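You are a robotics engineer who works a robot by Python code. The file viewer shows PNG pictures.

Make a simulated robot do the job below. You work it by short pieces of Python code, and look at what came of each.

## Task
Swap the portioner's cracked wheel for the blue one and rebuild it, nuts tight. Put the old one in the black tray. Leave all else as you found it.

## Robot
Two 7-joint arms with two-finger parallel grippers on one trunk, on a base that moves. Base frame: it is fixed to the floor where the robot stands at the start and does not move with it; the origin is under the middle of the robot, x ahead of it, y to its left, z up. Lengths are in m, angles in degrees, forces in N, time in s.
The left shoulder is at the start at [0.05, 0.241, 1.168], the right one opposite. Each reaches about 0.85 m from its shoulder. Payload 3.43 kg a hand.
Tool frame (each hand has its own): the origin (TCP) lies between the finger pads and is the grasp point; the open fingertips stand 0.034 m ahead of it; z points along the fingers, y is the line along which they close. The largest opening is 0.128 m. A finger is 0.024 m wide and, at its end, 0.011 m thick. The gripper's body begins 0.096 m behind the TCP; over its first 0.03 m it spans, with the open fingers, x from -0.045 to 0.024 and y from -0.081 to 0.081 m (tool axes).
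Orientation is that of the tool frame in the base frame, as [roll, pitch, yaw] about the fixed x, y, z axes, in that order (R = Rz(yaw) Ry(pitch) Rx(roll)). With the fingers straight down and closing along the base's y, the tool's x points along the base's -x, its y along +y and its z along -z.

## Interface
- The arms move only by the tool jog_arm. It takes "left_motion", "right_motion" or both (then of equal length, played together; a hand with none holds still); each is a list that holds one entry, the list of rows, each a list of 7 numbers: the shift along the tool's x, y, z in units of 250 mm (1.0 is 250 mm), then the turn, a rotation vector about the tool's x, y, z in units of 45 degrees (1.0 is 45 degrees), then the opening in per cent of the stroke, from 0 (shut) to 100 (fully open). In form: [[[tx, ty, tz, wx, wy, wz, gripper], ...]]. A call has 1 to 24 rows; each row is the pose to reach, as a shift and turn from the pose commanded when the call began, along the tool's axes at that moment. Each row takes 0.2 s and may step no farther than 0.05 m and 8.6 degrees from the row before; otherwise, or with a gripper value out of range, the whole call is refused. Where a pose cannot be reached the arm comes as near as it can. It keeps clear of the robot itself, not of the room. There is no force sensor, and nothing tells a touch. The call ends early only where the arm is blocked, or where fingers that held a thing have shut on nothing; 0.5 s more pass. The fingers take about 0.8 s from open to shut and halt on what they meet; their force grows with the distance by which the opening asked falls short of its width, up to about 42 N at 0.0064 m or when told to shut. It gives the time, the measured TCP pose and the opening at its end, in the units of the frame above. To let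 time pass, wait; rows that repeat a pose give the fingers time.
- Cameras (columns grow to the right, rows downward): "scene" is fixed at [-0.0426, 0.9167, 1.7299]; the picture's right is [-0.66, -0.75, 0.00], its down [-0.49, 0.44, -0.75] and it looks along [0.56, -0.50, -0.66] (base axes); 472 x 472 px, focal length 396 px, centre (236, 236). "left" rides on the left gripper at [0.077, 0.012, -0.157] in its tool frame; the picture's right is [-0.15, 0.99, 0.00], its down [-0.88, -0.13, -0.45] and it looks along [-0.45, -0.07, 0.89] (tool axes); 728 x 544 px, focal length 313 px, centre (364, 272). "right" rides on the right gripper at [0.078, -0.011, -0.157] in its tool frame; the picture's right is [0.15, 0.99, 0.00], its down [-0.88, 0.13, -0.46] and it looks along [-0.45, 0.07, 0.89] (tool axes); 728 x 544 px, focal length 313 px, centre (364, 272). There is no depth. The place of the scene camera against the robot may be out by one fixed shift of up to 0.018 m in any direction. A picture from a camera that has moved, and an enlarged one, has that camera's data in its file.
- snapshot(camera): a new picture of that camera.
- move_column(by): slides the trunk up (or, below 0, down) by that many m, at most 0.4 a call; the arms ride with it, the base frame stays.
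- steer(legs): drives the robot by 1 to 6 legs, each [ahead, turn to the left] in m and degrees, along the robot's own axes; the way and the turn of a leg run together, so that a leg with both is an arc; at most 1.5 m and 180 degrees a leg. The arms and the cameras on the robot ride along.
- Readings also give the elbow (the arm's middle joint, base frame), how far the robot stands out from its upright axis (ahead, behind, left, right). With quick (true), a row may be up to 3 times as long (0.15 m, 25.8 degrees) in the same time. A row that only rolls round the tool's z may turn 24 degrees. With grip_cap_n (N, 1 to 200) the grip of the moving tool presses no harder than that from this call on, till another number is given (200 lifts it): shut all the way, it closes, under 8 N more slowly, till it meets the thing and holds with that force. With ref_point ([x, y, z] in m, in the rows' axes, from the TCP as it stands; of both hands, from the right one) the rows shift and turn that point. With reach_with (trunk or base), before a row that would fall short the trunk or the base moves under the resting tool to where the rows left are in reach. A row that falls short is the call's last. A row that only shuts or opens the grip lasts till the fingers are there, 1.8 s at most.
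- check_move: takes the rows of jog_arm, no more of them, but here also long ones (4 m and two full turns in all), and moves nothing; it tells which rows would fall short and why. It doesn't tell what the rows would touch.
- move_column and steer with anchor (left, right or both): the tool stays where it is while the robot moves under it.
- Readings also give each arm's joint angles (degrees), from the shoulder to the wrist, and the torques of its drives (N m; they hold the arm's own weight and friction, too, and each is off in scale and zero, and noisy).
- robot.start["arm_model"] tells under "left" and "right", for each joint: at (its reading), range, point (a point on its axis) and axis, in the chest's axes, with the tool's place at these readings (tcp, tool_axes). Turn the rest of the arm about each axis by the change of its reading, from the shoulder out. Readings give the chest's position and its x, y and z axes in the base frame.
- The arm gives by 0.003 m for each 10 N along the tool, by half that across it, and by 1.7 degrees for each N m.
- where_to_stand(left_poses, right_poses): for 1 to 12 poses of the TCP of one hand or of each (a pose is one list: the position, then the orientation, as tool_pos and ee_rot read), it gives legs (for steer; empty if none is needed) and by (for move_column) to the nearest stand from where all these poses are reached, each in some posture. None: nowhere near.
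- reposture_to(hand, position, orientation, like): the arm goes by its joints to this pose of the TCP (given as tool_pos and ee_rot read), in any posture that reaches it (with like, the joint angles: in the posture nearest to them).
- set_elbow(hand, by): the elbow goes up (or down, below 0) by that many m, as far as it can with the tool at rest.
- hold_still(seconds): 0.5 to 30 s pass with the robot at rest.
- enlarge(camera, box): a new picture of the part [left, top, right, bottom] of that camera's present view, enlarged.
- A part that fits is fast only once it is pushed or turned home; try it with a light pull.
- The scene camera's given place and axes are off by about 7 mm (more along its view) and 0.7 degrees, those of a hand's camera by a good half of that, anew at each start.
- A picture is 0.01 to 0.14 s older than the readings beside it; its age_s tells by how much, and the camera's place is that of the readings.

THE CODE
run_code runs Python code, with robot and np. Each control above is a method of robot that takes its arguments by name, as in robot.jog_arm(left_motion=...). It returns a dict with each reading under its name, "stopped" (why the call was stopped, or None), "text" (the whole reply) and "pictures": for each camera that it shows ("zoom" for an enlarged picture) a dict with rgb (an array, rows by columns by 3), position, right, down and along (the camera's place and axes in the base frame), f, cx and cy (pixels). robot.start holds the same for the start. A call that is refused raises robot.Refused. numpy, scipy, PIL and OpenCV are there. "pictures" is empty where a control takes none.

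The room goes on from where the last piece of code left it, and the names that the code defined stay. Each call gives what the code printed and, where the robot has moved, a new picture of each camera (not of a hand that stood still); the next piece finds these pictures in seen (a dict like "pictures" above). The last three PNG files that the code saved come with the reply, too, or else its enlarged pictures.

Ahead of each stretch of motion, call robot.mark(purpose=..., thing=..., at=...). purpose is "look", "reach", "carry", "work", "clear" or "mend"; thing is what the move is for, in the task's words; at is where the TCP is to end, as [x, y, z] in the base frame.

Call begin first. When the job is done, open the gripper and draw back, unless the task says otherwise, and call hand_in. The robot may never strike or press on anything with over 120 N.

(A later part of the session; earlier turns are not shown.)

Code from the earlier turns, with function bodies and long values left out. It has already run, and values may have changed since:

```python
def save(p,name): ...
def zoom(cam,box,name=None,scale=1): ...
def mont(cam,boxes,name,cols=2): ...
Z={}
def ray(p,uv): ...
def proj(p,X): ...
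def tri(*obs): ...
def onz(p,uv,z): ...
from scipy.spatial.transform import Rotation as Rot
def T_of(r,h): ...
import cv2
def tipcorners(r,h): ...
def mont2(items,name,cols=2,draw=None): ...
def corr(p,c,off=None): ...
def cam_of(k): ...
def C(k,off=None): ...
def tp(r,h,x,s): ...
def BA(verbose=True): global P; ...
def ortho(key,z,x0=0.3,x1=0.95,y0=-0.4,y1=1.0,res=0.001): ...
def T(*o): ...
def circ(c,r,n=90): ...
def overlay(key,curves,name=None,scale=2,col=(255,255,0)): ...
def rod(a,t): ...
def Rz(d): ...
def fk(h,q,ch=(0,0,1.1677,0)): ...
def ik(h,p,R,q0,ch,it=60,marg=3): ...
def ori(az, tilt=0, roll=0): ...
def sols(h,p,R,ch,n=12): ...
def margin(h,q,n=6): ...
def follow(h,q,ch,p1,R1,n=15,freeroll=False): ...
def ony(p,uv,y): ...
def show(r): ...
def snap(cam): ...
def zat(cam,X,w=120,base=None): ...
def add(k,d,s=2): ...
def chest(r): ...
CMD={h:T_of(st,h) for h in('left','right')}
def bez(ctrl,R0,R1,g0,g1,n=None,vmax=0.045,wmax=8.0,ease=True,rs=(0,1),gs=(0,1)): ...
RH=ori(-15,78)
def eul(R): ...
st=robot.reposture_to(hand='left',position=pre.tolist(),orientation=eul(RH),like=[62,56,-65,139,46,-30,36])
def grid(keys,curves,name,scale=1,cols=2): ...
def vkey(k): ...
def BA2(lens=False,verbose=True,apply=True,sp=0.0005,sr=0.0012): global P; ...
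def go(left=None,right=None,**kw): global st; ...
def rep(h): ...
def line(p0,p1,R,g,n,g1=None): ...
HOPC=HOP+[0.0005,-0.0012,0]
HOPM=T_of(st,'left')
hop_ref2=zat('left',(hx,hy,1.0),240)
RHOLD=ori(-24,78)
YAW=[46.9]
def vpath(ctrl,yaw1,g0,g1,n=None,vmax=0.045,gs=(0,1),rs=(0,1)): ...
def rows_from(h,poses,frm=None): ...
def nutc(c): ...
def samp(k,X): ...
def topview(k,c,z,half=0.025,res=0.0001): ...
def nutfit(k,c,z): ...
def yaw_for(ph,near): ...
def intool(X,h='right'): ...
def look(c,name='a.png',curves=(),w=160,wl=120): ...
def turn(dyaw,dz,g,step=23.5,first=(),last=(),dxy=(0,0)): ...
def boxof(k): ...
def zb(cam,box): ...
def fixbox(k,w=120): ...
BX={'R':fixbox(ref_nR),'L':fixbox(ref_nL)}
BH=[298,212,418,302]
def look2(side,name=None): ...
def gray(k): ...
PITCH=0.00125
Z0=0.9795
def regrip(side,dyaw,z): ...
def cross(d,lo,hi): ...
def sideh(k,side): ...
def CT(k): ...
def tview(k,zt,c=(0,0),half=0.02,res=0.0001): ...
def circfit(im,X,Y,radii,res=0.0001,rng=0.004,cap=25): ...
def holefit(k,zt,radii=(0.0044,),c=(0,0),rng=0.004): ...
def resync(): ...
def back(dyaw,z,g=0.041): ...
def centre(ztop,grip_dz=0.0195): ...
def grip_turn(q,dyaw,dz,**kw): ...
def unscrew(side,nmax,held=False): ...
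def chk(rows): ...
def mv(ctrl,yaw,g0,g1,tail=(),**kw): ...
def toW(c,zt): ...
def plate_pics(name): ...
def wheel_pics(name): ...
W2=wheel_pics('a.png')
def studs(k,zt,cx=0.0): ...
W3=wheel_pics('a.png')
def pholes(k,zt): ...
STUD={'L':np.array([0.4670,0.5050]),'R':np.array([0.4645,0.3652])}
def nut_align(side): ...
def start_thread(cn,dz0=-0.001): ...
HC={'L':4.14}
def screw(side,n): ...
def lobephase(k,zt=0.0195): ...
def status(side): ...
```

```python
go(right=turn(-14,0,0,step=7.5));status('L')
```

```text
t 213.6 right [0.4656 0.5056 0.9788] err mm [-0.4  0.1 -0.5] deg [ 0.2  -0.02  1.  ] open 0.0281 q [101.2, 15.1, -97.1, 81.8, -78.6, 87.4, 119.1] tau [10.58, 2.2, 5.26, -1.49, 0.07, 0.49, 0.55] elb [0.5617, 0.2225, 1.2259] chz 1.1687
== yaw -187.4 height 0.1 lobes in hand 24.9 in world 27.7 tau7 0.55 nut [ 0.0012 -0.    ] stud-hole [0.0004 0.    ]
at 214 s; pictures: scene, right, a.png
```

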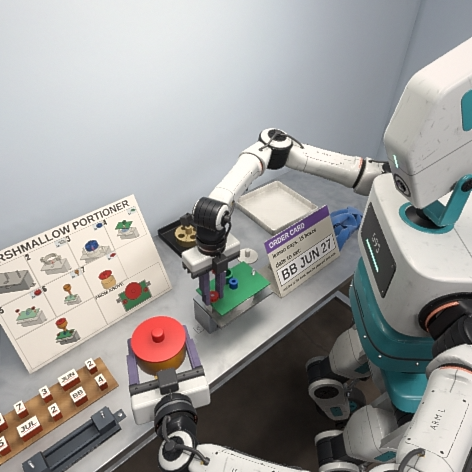

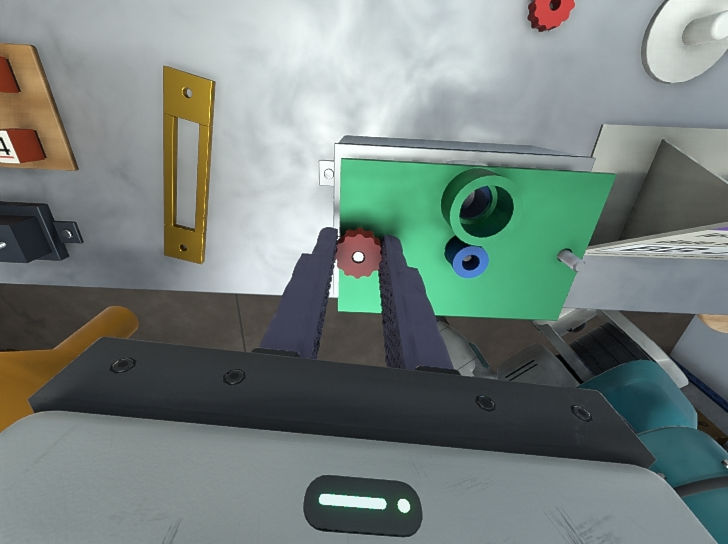

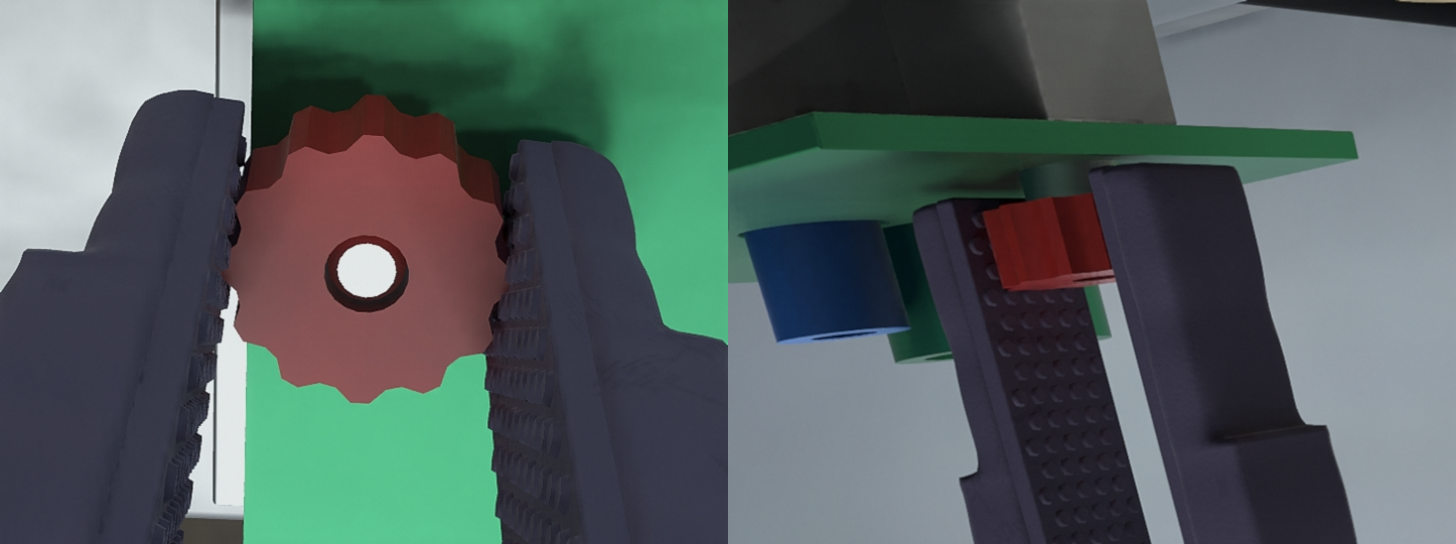

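```python
go(right=turn(-30,0,0,step=7.5));status('L')
```

```text
t 214.7 right [0.4667 0.5056 0.9791] err mm [ 0.7  0.1 -0.2] deg [ 0.06  0.08 -0.1 ] open 0.0276 q [103.2, 14.8, -100.0, 81.8, -76.4, 85.5, 149.7] tau [10.79, -0.06, 5.75, -1.74, 0.0, -0.05, 0.09] elb [0.5616, 0.2225, 1.2346] chz 1.1666
== yaw -217.4 height 0.12 lobes in hand 24.0 in world 28.6 tau7 0.09 nut [ 0.0003 -0.    ] stud-hole [0.0004 0.    ]
at 215 s; pictures: scene, right, a.png
```

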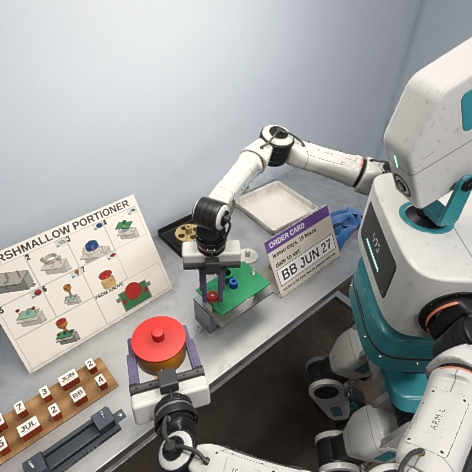

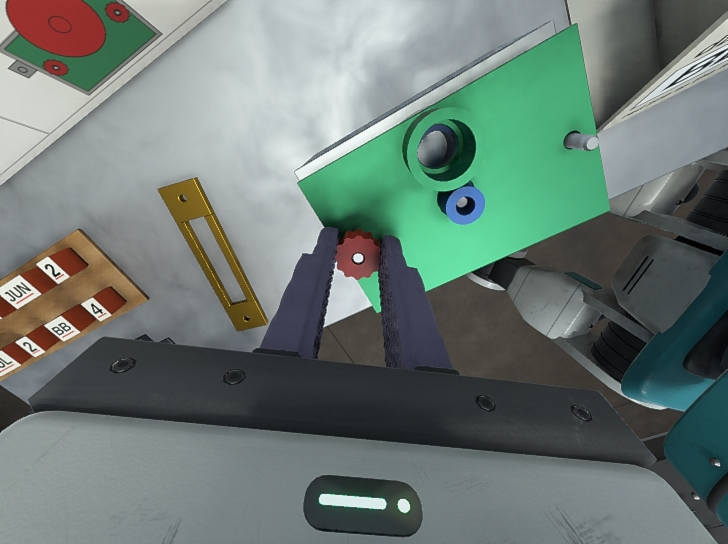

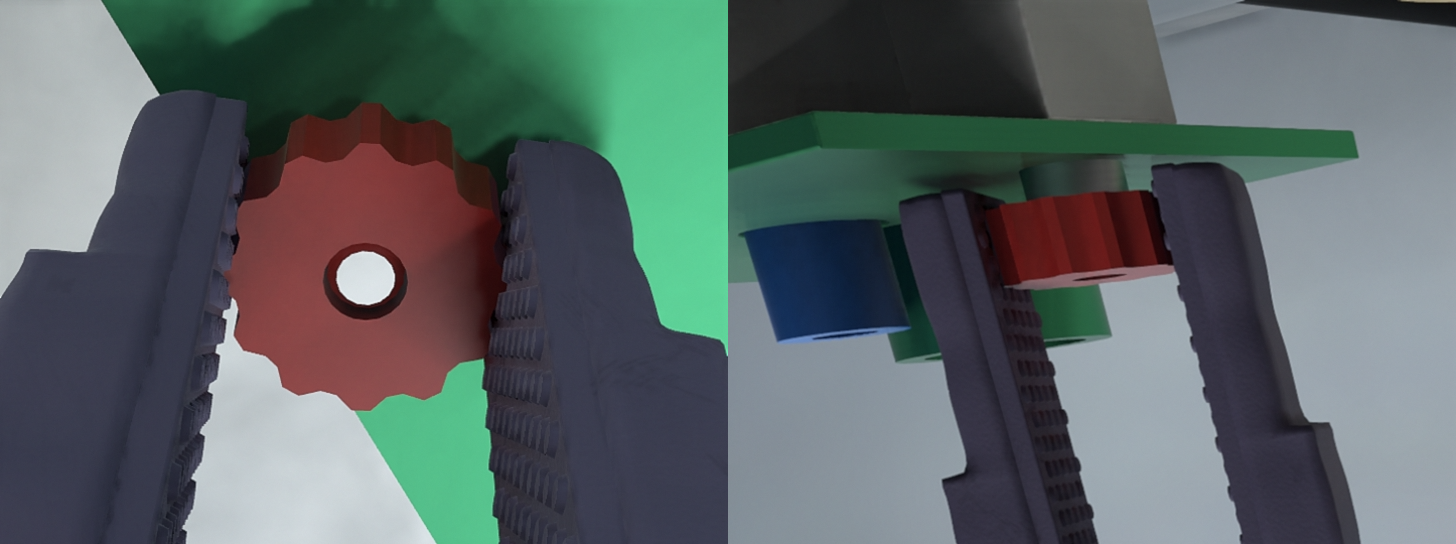

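```python
def borepoly(k,zt=0.0195,r0=0.0044):
    c,s=holefit(k,zt);an=np.radians(np.arange(0,360,1.0));rr=np.arange(r0-0.0005,r0+0.0005,0.00002)
    A,Rr=np.meshgrid(an,rr,indexing='ij');uv=proj(CT(k),np.stack([c[0]+Rr*np.cos(A),c[1]+Rr*np.sin(A),np.full_like(A,zt)],-1)).astype(np.float32)
    im=cv2.remap(np.asarray(Z[k]['rgb']).astype(np.float32)@np.array([.3,.59,.11],np.float32),uv[...,0]-0.5,uv[...,1]-0.5,cv2.INTER_CUBIC)
    g=np.gradient(im,axis=1).clip(0)**3;r=(g*rr).sum(1)/g.sum(1)
    F=np.array([((r-r.mean())*np.exp(1j*n*an)).mean() for n in range(40)]);return F
ks=[k for k in Z if k[0]=='r' and k[1:].isdigit() and int(k[1:])>=280]
for k in ['r168']+ks:
    F=borepoly(k);n=8+int(np.argmax(abs(F[8:])));p,R=Z[k]['tool'];yaw=np.degrees(np.arctan2(-R[1,0],-R[0,0]))
    print(k,'yaw',round(yaw,1),'n',n,'amp um',round(abs(F[n])*1e6),'bore phase in hand',round(np.degrees(np.angle(F[n]))/n%(360/n),1),'world',round((yaw-np.degrees(np.angle(F[n]))/n)%(360/n),1),'lobes world',round((yaw-lobephase(k))%30,1))
```

```text
r168 yaw 137.2 n 20 amp um 11 bore phase in hand 12.3 world 16.9 lobes world 2.5
r280 yaw 127.5 n 20 amp um 10 bore phase in hand 4.4 world 15.1 lobes world 18.6
r282 yaw 7.7 n 20 amp um 11 bore phase in hand 10.9 world 14.8 lobes world 18.5
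r283 yaw -117.2 n 20 amp um 9 bore phase in hand 10.4 world 16.4 lobes world 14.1
r285 yaw -137.5 n 20 amp um 9 bore phase in hand 17.6 world 6.9 lobes world 4.4
r287 yaw -158.4 n 20 amp um 10 bore phase in hand 13.2 world 8.4 lobes world 18.1
r289 yaw -171.9 n 20 amp um 11 bore phase in hand 11.9 world 14.2 lobes world 5.9
r291 yaw 173.6 n 20 amp um 11 bore phase in hand 4.5 world 7.1 lobes world 28.7
r293 yaw 142.5 n 20 amp um 10 bore phase in hand 9.8 world 6.7 lobes world 28.5
at 215 s; pictures: none, as the robot has not moved
```

```python
p,R=CMD['right']
robot.mark(purpose='clear',thing='left nut',at=(p+[0,0,.04]).tolist())
go(right=[(p,R,0.044)]);resync()
q=np.array([0.6222,0.3659,0.8583])
robot.mark(purpose='reach',thing='right nut',at=q.tolist())
mv([p+[0,0,.065],q+[0,0,.18],q+[0,0,.08],q+[0,0,.028]],-45,0.044,0.046,tail=[q+[0,0,z] for z in(.016,.006,0)])
resync()
k=zb('right',BH);k2=zb('left',BX['L']);c,s=holefit(k,0.0195);print(c,s,'left nut height',sideh(k2,'L'));grid([k,k2],[],'b.png')
assert s>2.5 and np.linalg.norm(c)<0.0038
G=toW(c,0);R=CMD['right'][1]
go(right=[(G,R,0.038),(G,R,0)])
k=zb('right',BH);cn,s=holefit(k,0.0195);print(cn,s);assert s>2.5 and np.linalg.norm(cn)<0.0012
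N=np.array([*STUD['R'],0.985])
robot.mark(purpose='carry',thing='right nut',at=N.tolist())
resync()
mv([G+[0,0,.09],G+[-0.01,0.0,.185],N+[0,0,.06],N+[0,0,.026]],105,0,0,tail=[N+[0,0,.02]])
resync()
k,kk=nut_align('R');print(k,kk,holefit(k[0],0.0195))
```

```text
t 215.4 right [0.4667 0.5057 0.9791] err mm [ 0.7  0.2 -0.2] deg [ 0.06  0.08 -0.1 ] open 0.0442 q [103.2, 14.8, -100.0, 81.8, -76.4, 85.4, 149.7] tau [10.44, 0.59, 6.0, -1.75, -0.03, 0.07, 0.0] elb [0.5616, 0.2225, 1.2346] chz 1.1666
24 rows
t 220.7 right [0.6216 0.3647 0.8588] err mm [-0.6 -1.2  0.5] deg [-0.21  0.07  0.1 ] open 0.0442 q [86.0, 45.7, -97.3, 92.6, -93.3, 80.1, -40.7] tau [9.38, 0.65, 6.09, 0.94, -0.04, -0.1, 0.07] elb [0.6253, 0.0694, 1.1466] chz 1.1667
[0.0006 0.0003] 4.5 left nut height 0.11759829369404311
t 221.8 right [0.6217 0.3648 0.8586] err mm [ 0.  -1.1  0.1] deg [-0.21  0.07  0.1 ] open 0.0284 q [85.9, 45.7, -97.3, 92.5, -93.3, 80.1, -40.8] tau [9.55, -0.06, 6.22, 0.44, 0.01, 0.01, 0.05] elb [0.6247, 0.0709, 1.1482] chz 1.1667
[ 0.0005 -0.0001] 4.02
20 rows
t 226.2 right [0.4645 0.3642 1.0049] err mm [ 0.  -1.  -0.1] deg [0.17 0.15 0.  ] open 0.0284 q [97.9, 38.6, -85.2, 115.2, -80.2, 95.9, -160.7] tau [8.39, 0.24, 6.0, -0.62, -0.04, 0.0, 0.08] elb [0.6182, 0.1073, 1.2039] chz 1.1684
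('r298', 'l299') r300 (array([ 0.0004, -0.0001]), np.float64(4.11))
at 226 s; pictures: scene, right, b.png, a.png
```

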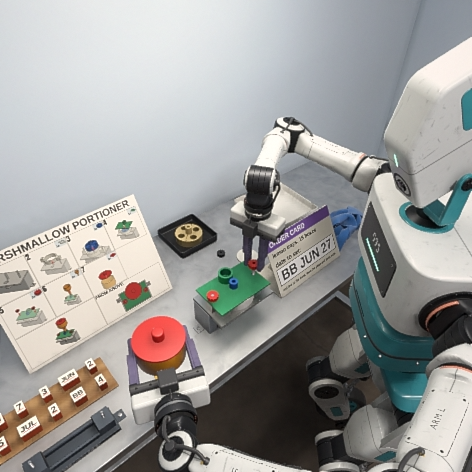

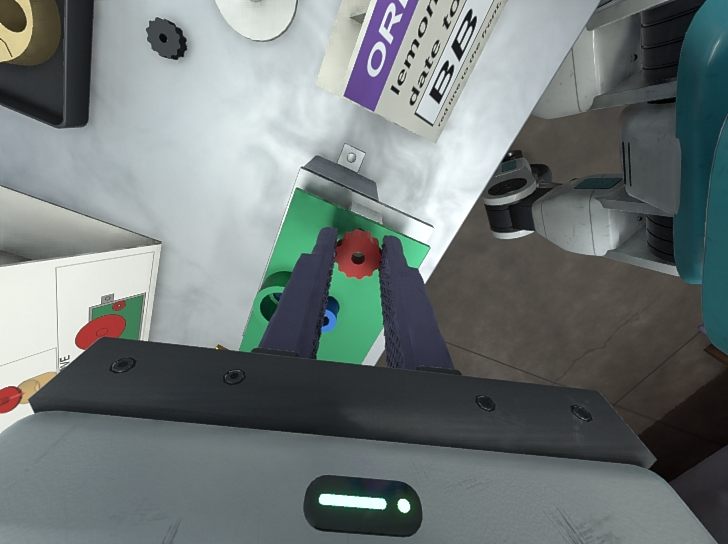

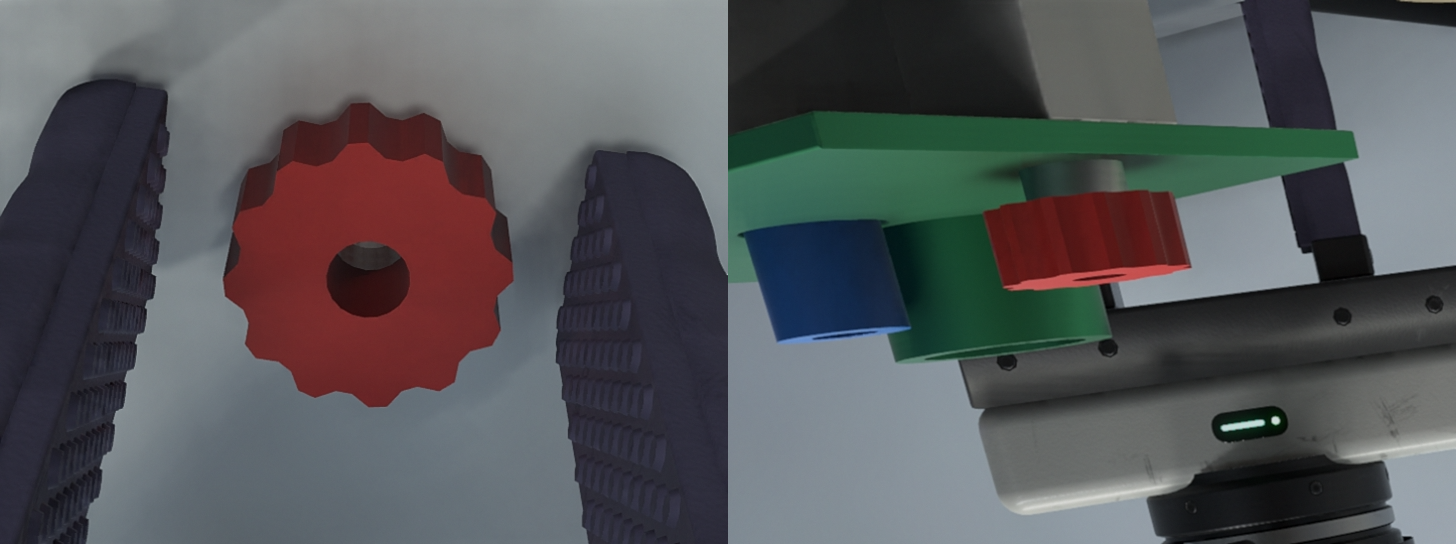

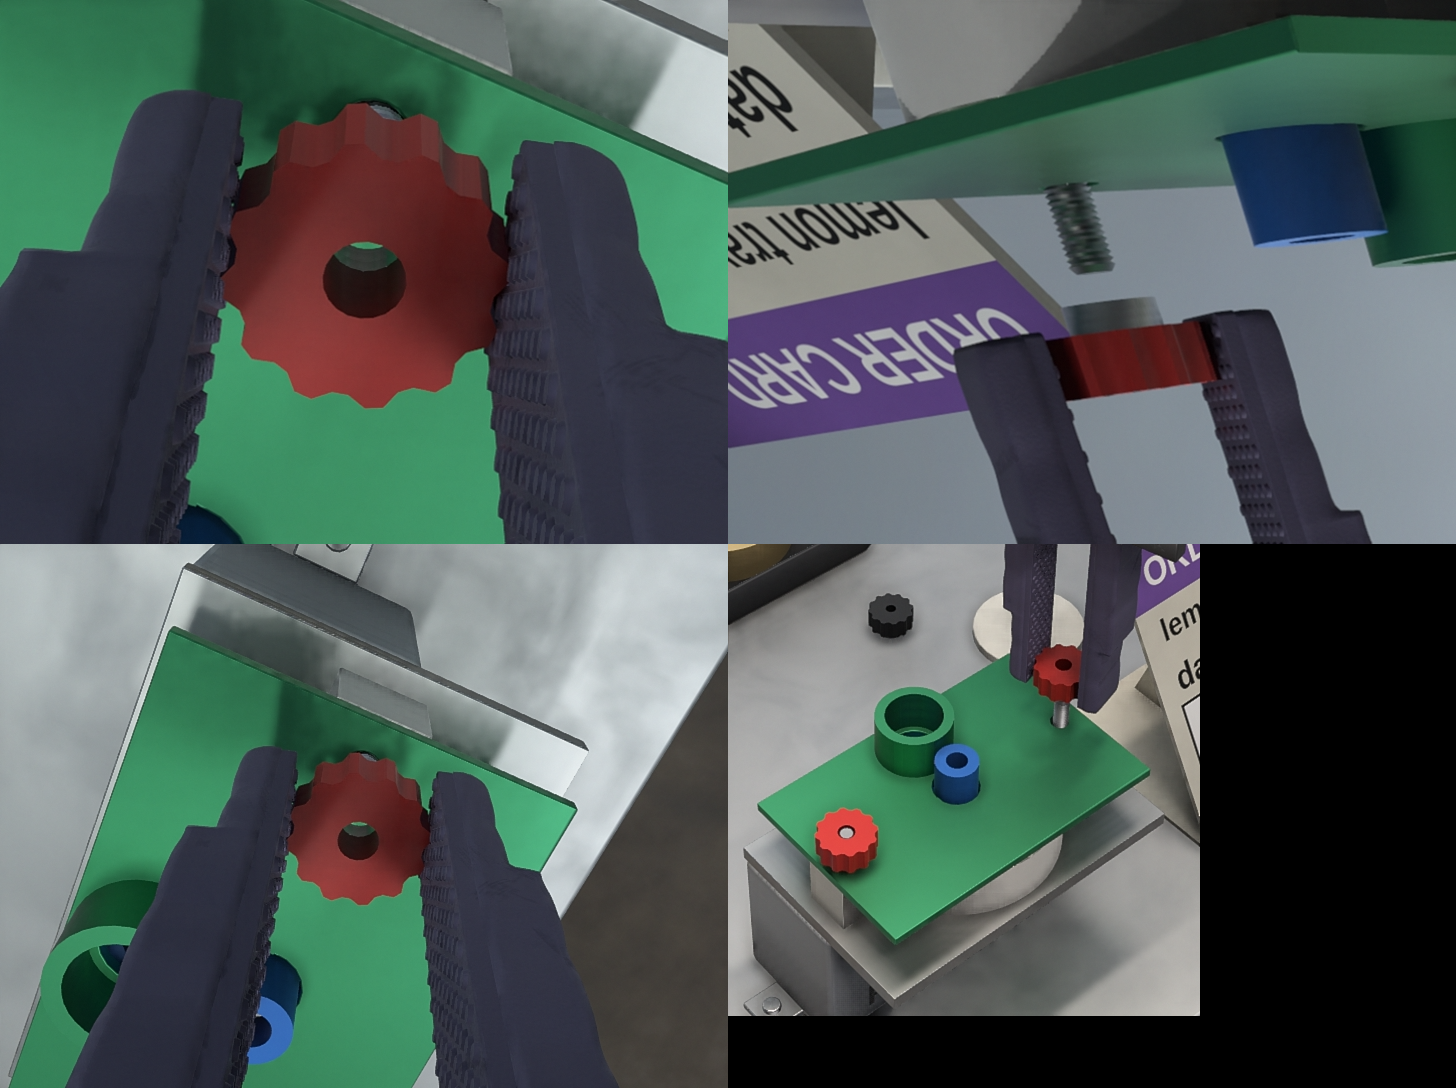

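```python
def ont(k,uv,zt):
    o,d=ray(CT(k),uv);return (o+d*(zt-o[2])/d[2])[:2]
# reference: base corners and right stud seen together at the wheel fitting
k0=W2[0];z0=1.0257;R0=ori(-1)[:2,:2]
sR=ont(k0,(127,232.5),z0-0.959);sL=ont(k0,(606,298),z0-0.959)
cF=R0@(ont(W3[0],(44,-2),0.975-0.909)-ont(W3[0],(61,300),0.975-0.959))
cB=R0@(ont(k0,(112,337),z0-0.909)-sR);cBL=R0@(ont(k0,(583,397),z0-0.909)-sL);cFL=R0@(ont(k0,(677,74),z0-0.909)-sL)
print(cB,cBL,cFL)
p,R=CMD['right'];pz=p[2];R2=R[:2,:2]
b=R2@ont(kk,(184,570-544),pz-0.909);f=R2@ont(kk,(588,750-544),pz-0.909);print('corners',b,f,'stud offset from B',b-cB,'from F',f+cBL)
print('plate hole far edge',ont(k[0],(380,101),pz-0.942),'stud edge',ont(k[0],(380,106),pz-0.940))
print('nut world',R2@np.array([0.0004,-0.0001]))
kz=zb('right',[338,215,384,250]);overlay(kz,[],'a.png',1);
```

```text
[ 0.0592 -0.0203] [0.0595 0.0189] [-0.0598  0.0204]
corners [ 0.0589 -0.0205] [-0.0602 -0.019 ] stud offset from B [-0.0003 -0.0002] from F [-0.0006 -0.0001]
plate hole far edge [0.0047 0.0004] stud edge [0.0034 0.0005]
nut world [ 0.0002 -0.0004]
at 226 s; pictures: a.png
```

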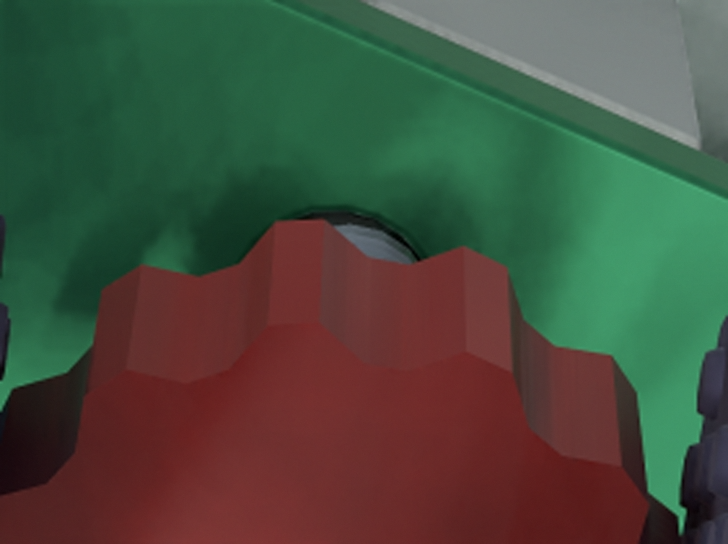

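```python
p,R=CMD['right'];G=p+[-0.001,0.0002,0]
go(right=[(np.array([*G[:2],z]),R,0) for z in[1.002,0.999,0.997,0.9945,0.991,0.9875,0.985]])
k=look2('R','b.png');cn,s=holefit(k[0],0.0195);h=sideh(k[1],'R');print(cn,s,h)
assert 4.5<h<6.3
robot.mark(purpose='work',thing='right nut',at=[*STUD['R'],0.9795])
start_thread(cn)
k=look2('R','a.png');HC['R']=sideh(k[1],'R');print(holefit(k[0],0.0195),HC['R'])
```

```text
t 227.9 right [0.4645 0.3644 0.9869] err mm [ 1.  -0.5  1.9] deg [-0.22  0.05 -0.1 ] open 0.0284 q [95.9, 38.6, -86.5, 115.7, -82.5, 94.5, -160.4] tau [7.29, -1.3, 5.19, -1.3, -0.36, -0.92, 0.01] elb [0.6196, 0.1098, 1.1968] chz 1.1687
[ 0.0005 -0.    ] 3.82 5.581912648174189
t 231.6 right [0.4637 0.3655 0.9845] err mm [0.4 0.7 1.9] deg [-0.07 -0.21  0.4 ] open 0.0286 q [111.1, 37.4, -103.9, 115.8, -75.3, 82.4, 166.9] tau [6.59, -1.33, 4.23, -0.66, -0.17, -1.16, 0.08] elb [0.6056, 0.1008, 1.2577] chz 1.1675
(array([ 0.0004, -0.0001]), np.float64(3.88)) 4.212371467684262
at 232 s; pictures: scene, right, b.png, a.png
```

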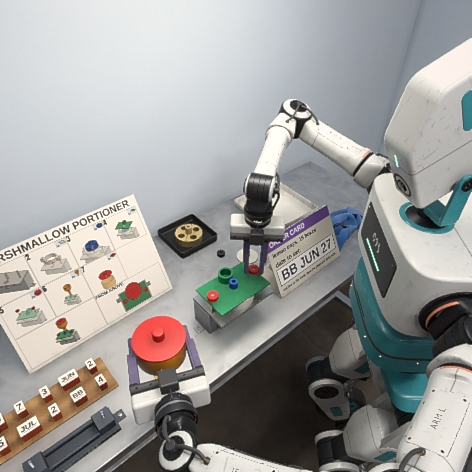

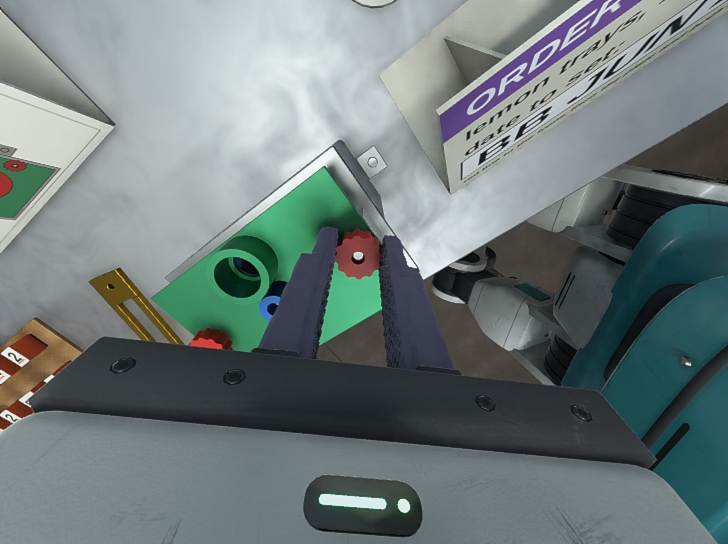

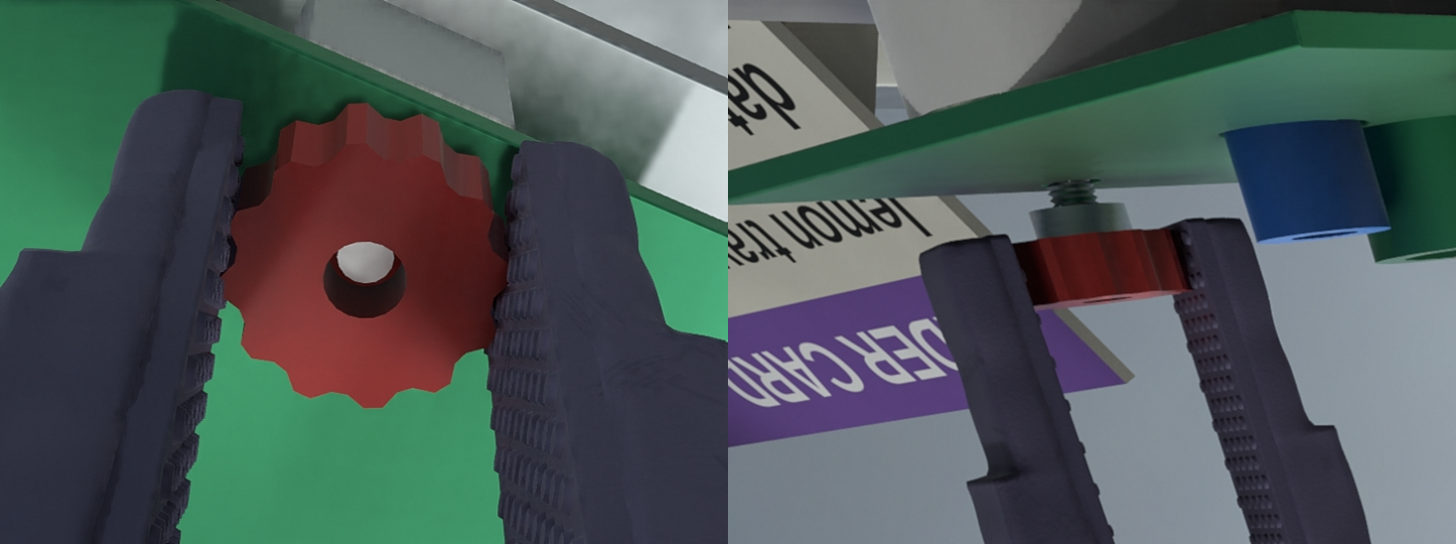

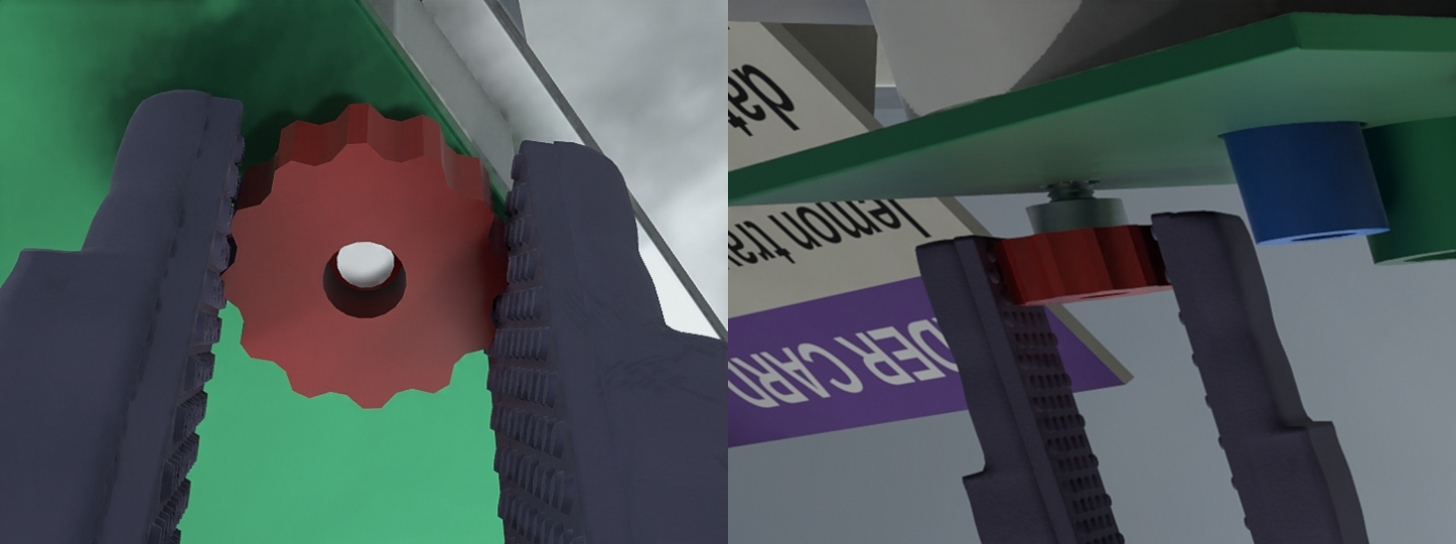

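```python
screw('R',3);k=status('R')
```

```text
t 235.3 right [0.4632 0.3662 0.9832] err mm [-0.1  1.4 -0.5] deg [ 0.02  0.32 -0.1 ] open 0.0413 q [95.4, 38.5, -86.2, 115.7, -82.8, 94.4, -160.5] tau [8.49, -0.71, 5.93, -0.96, -0.05, 0.09, 0.06] elb [0.6182, 0.1091, 1.1934] chz 1.1666
   nut in hand mm [ 1.3 -0.3] 4.3
t 239.4 right [0.4644 0.366  0.9824] err mm [0.5 1.7 0.1] deg [-0.14  0.   -0.  ] open 0.0266 q [111.0, 37.3, -104.2, 115.8, -75.4, 82.1, 167.3] tau [8.58, -0.94, 5.49, -1.44, 0.0, 0.01, 0.08] elb [0.6053, 0.1022, 1.2539] chz 1.1665
== height 2.84 ('r308', 'l309')
t 243.3 right [0.4644 0.3659 0.9822] err mm [ 0.5  1.6 -0.1] deg [-0.12  0.07  0.3 ] open 0.0409 q [95.0, 38.6, -86.0, 115.9, -83.2, 94.7, -160.7] tau [8.5, -0.51, 5.98, -0.42, -0.09, 0.08, 0.08] elb [0.6186, 0.1101, 1.1907] chz 1.1669
   nut in hand mm [-0.3  0.3] 4.16
t 247.5 right [0.4638 0.365  0.9806] err mm [ 0.  -0.3 -0.3] deg [-0.14 -0.28  0.  ] open 0.0286 q [110.2, 37.4, -103.6, 116.0, -76.1, 82.5, 167.8] tau [8.57, -0.86, 5.97, -1.03, 0.16, -0.66, 0.07] elb [0.6093, 0.105, 1.2536] chz 1.1668
== height 1.8 ('r311', 'l312')
t 251.2 right [0.4641 0.3649 0.982 ] err mm [ 0.3 -0.4  0.7] deg [0.04 0.22 0.  ] open 0.0411 q [95.0, 38.8, -86.0, 116.0, -83.2, 94.4, -160.5] tau [8.27, 0.34, 5.52, 0.03, -0.09, -0.07, 0.08] elb [0.6181, 0.1081, 1.1949] chz 1.1668
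   nut in hand mm [ 0.5 -0. ] 3.78
t 255.7 right [0.4655 0.3643 0.9799] err mm [ 1.4 -0.3  0. ] deg [ 0.07 -0.21 -0.4 ] open 0.0286 q [109.6, 37.9, -102.9, 116.3, -76.6, 82.8, 168.1] tau [7.7, -1.35, 5.39, 0.15, 0.6, -0.75, 0.09] elb [0.6087, 0.1024, 1.2487] chz 1.1666
== height 0.43 ('r314', 'l315')
== yaw -225 height 0.43 lobes in hand 19.7 in world 25.3 tau7 0.09 nut [-0.001 -0.   ] stud-hole [ 0.0006 -0.0001]
at 256 s; pictures: scene, right, a.png
```

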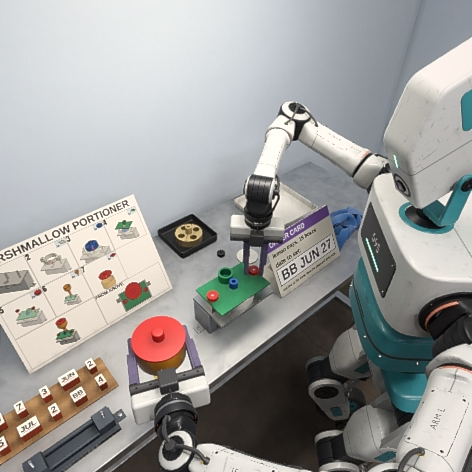

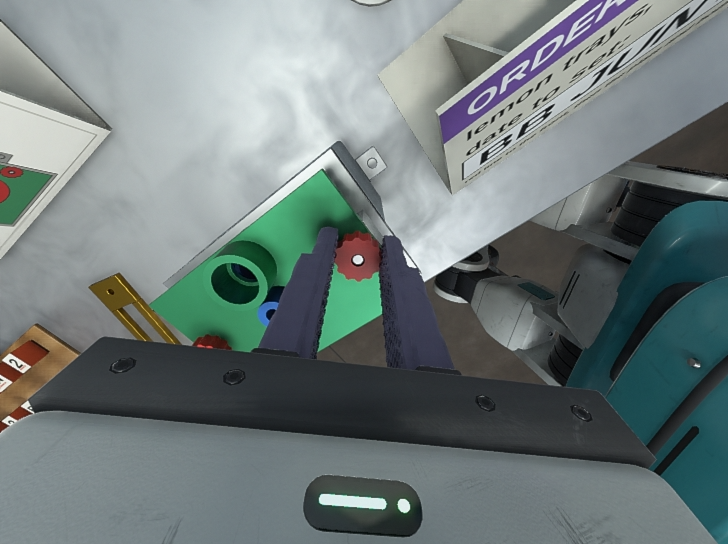

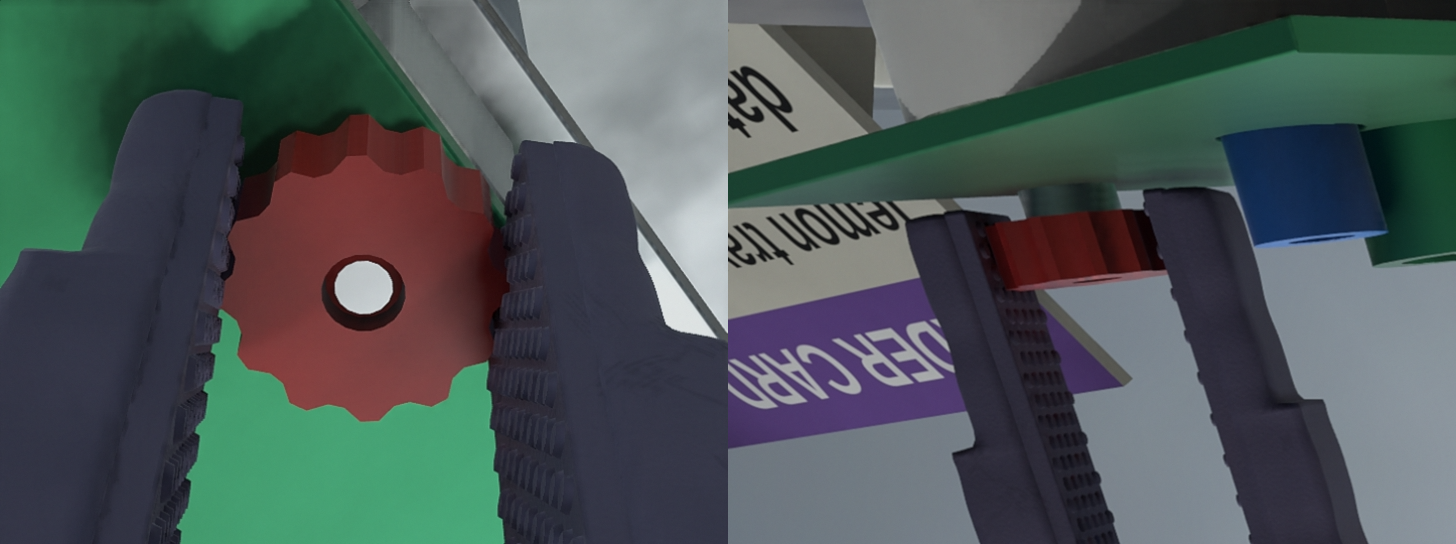

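```python
def nutang(k):
    F=borepoly(k);p,R=Z[k]['tool'];yaw=np.degrees(np.arctan2(-R[1,0],-R[0,0]))
    return (yaw-np.degrees(np.angle(F[20]))/20)%18,(yaw-lobephase(k))%30
def dang(a,b):
    d=np.arange(-80,10,0.25);w=lambda x,m:(x+m/2)%m-m/2
    e=w(a[0]+d-b[0],18)**2+w(a[1]+d-b[1],30)**2;return d[e.argmin()],round(np.sqrt(e.min()),1)
back(270,Z0+0.0005);grip_turn(centre(0.9605),-190,-0.0006,first=(12,),last=(15,15,12,10,8,6));k=status('R');a0=nutang(k[0])
go(right=turn(-25,0,0,step=7.5));k=status('R');a1=nutang(k[0]);print('nut turned',dang(a0,a1))
```

```text
t 259.1 right [0.4628 0.3659 0.9791] err mm [-1.3  1.3 -0.9] deg [ 0.07 -0.07  0.1 ] open 0.0417 q [97.8, 38.7, -89.5, 116.2, -82.4, 92.0, -100.5] tau [8.22, -0.17, 5.86, -0.63, -0.04, 0.02, 0.08] elb [0.6184, 0.1061, 1.2015] chz 1.1667
   nut in hand mm [ 0.7 -0. ] 3.9
t 262.9 right [0.4631 0.3632 0.9808] err mm [ 0.2 -1.6  1.4] deg [0.1 0.2 1.3] open 0.0268 q [104.7, 38.6, -97.5, 116.5, -78.9, 86.2, 87.5] tau [8.77, 1.11, 5.08, -2.04, -0.22, 0.52, 0.43] elb [0.6128, 0.1034, 1.2323] chz 1.168
== yaw -145 height -3.39 lobes in hand 18.6 in world 16.4 tau7 0.43 nut [ 0.0027 -0.0001] stud-hole [0.0004 0.    ]
t 264.0 right [0.4618 0.3654 0.98  ] err mm [-1.1  0.6  0.6] deg [ 0.22 -0.06  1.3 ] open 0.0275 q [106.5, 38.3, -99.4, 116.6, -78.2, 85.0, 112.4] tau [8.5, 1.45, 4.56, -2.29, 0.04, 1.18, 0.59] elb [0.6127, 0.104, 1.2361] chz 1.1683
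== yaw -170 height -3.57 lobes in hand 12.1 in world 27.9 tau7 0.59 nut [ 0.0026 -0.    ] stud-hole [ 0.0004 -0.0001]
nut turned (np.float64(-18.75), np.float64(0.4))
at 264 s; pictures: scene, right, a.png
```

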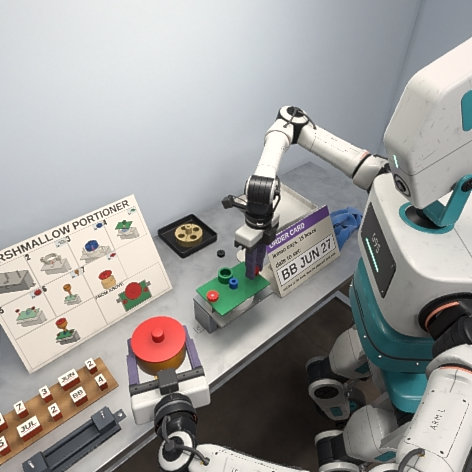

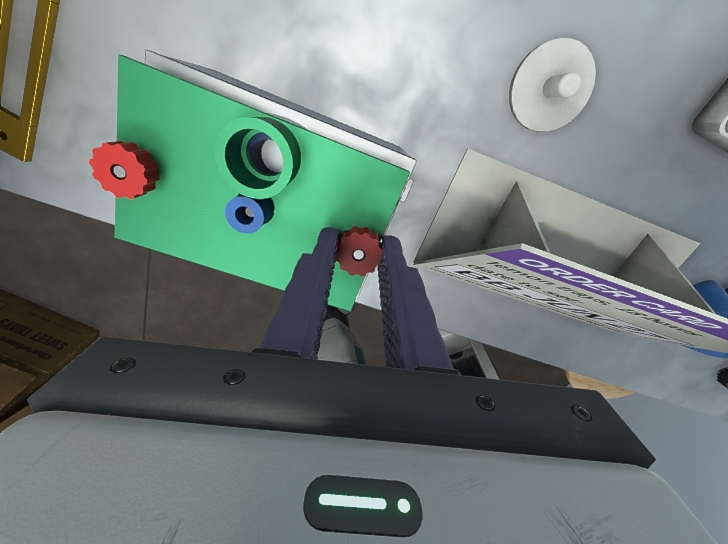

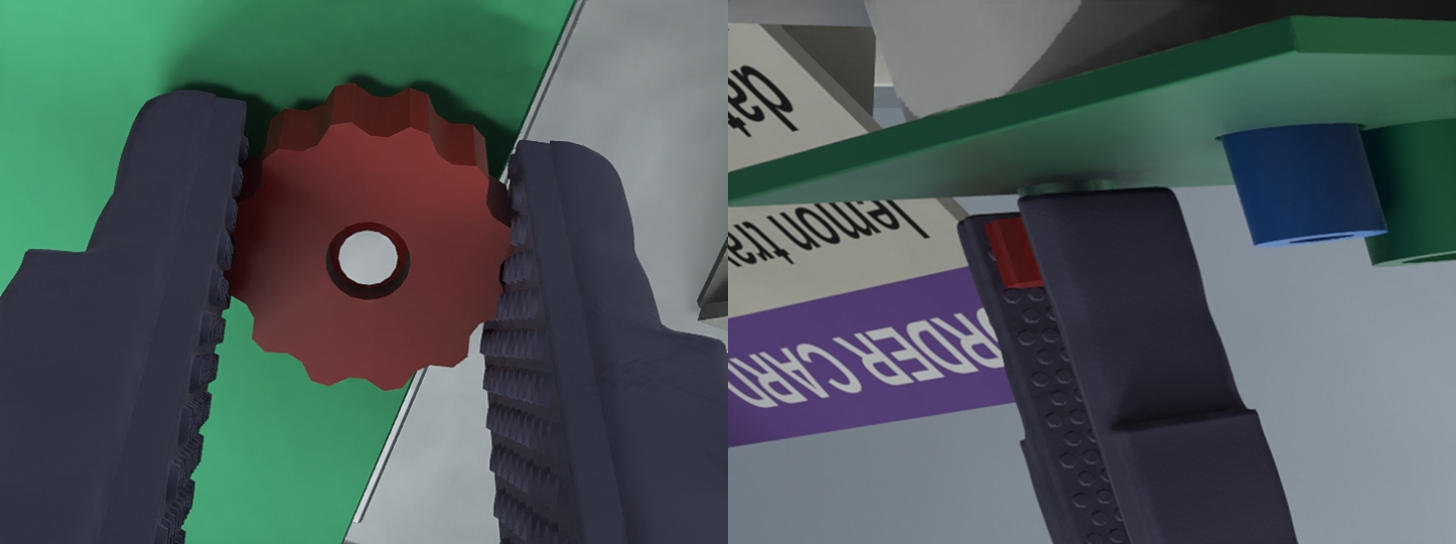

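```python
p,R=CMD['right'];o=np.array([0.0026,0,0]);d=(R@o-ori(YAW[0]-22)@o)[:2]
go(right=turn(-22,0,0,step=7.5,dxy=d));k=status('R');a2=nutang(k[0]);print('nut turned',dang(a1,a2))
```

```text
t 265.0 right [0.4635 0.3667 0.98  ] err mm [0.5 0.9 0.6] deg [ 0.1  -0.02  0.3 ] open 0.0285 q [107.3, 38.0, -100.4, 116.2, -77.7, 84.5, 135.0] tau [8.25, -0.42, 5.0, -0.71, 0.21, 0.51, 0.23] elb [0.6135, 0.1034, 1.2367] chz 1.1684
== yaw -192 height 0.1 lobes in hand 19.4 in world 28.6 tau7 0.23 nut [ 0.0011 -0.    ] stud-hole [ 0.0004 -0.0001]
nut turned (np.float64(-0.25), np.float64(0.1))
at 265 s; pictures: scene, right, a.png
```

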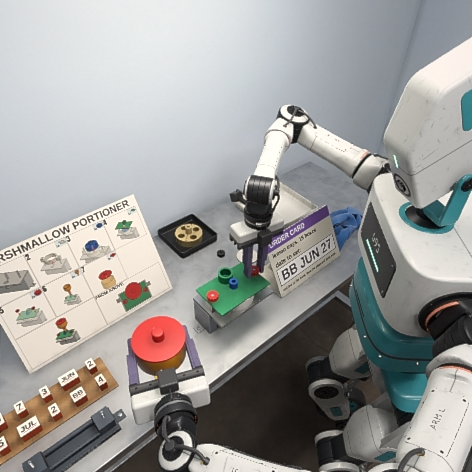

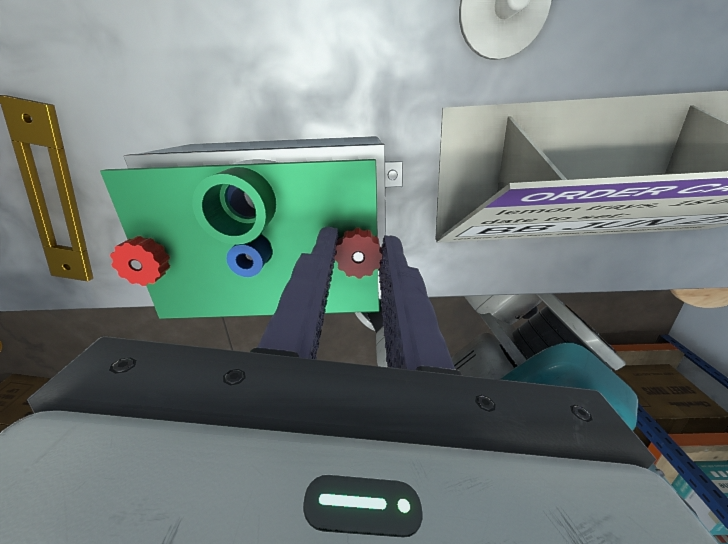

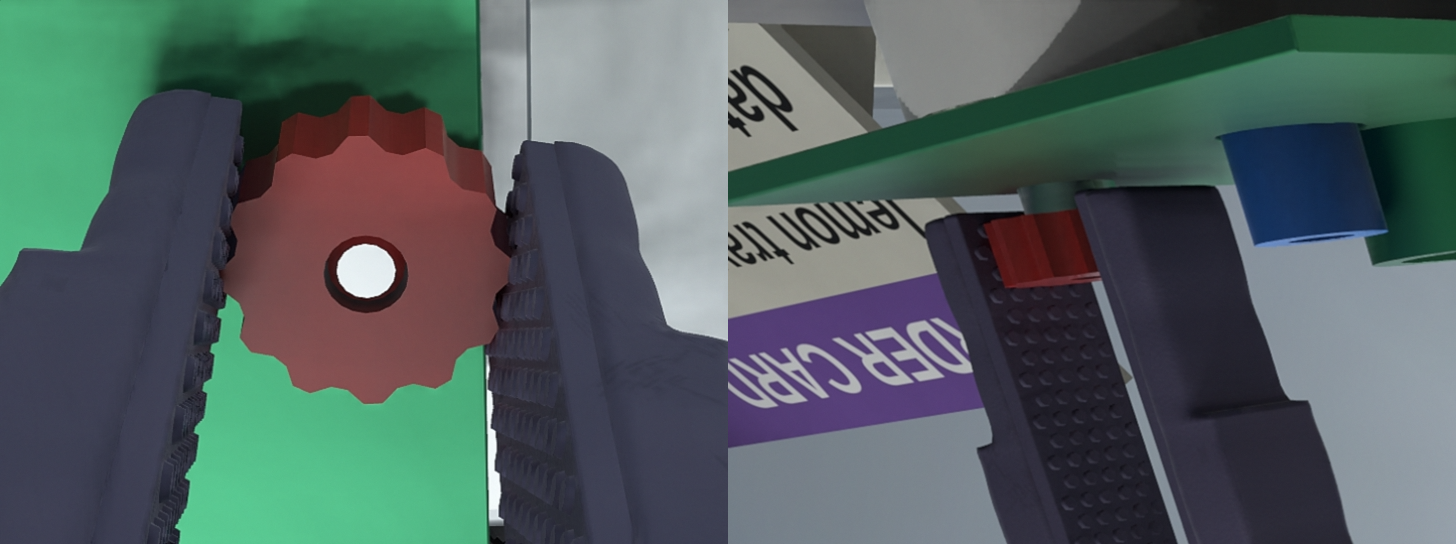

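```python
p,R=CMD['right'];RP=np.array([0.63,0.285,1.16])
robot.mark(purpose='clear',thing='right nut',at=RP.tolist())
rows=[(p,R,0.048)]+vpath([p,p+[0,0,.11],RP],YAW[0],0.048,0.128,gs=(0.25,0.9));chk(rows)
print('left now',st['left_tool_pos'],CMD['left'][0],st['left_opening'])
Lp=bez([CMD['left'][0],(0.43,0.66,1.125),HOPC+[-0.005,0.02,0.06],HOPC+[0,0,.032]],RHOLD,RH,0,0,vmax=0.035)
print(len(rows),len(Lp),[x[0].round(3) for x in Lp]);c=robot.check_move(left_motion=[rows_from('left',Lp)])['text'];print(c);assert 'would fall' not in c
go(right=rows)
robot.mark(purpose='carry',thing='portioner hopper',at=HOPC.tolist())
go(left=Lp)
kh=zb('left',fixbox(hop_ref2,240));kr=zat('right',P['sock'],120);ks=zb('scene',[190,220,270,300]);grid([kh,hop_ref2,kr,ks],[],'a.png');print(kh,kr,ks,HOPM[0],np.degrees(Rot.from_matrix(T_of(st,'left')[1]@HOPM[1].T).as_rotvec()))
```

```text
left now [0.3793, 0.7098, 1.0362] [0.38  0.71  1.035] 0.0965
9 12 [array([0.386, 0.704, 1.045]), array([0.397, 0.691, 1.064]), array([0.411, 0.671, 1.085]), array([0.425, 0.647, 1.103]), array([0.439, 0.62 , 1.115]), array([0.45 , 0.591, 1.122]), array([0.461, 0.56 , 1.125]), array([0.47 , 0.529, 1.124]), array([0.48 , 0.498, 1.122]), array([0.489, 0.467, 1.116]), array([0.496, 0.444, 1.106]), array([0.498, 0.435, 1.097])]
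every row is in reach
t 267.5 right [0.6297 0.2834 1.1606] err mm [-0.3 -1.6  0.6] deg [ 0.08  0.39 -0.1 ] open 0.1277 q [129.1, 52.5, -102.3, 90.5, -65.5, 108.6, 98.6] tau [7.96, -4.53, 5.47, -2.03, -0.13, -0.1, 0.06] elb [0.5971, 0.001, 1.2926] chz 1.1682
t 270.3 left [0.5001 0.4351 1.0978] err mm [2.1 0.1 0.8] deg [-0.25 -0.14 -0.08] open 0.0965 q [92.2, 32.8, -96.5, 120.5, 14.7, -25.9, 78.3] tau [14.12, 0.46, 7.7, 0.15, -0.45, 0.39, -0.03] elb [0.0361, 0.6739, 1.1793] chz 1.168
l325 r327 s328 [0.4983 0.4359 1.0647] [-0.2498 -0.1418 -0.0785]
at 270 s; pictures: scene, right, left, a.png
```

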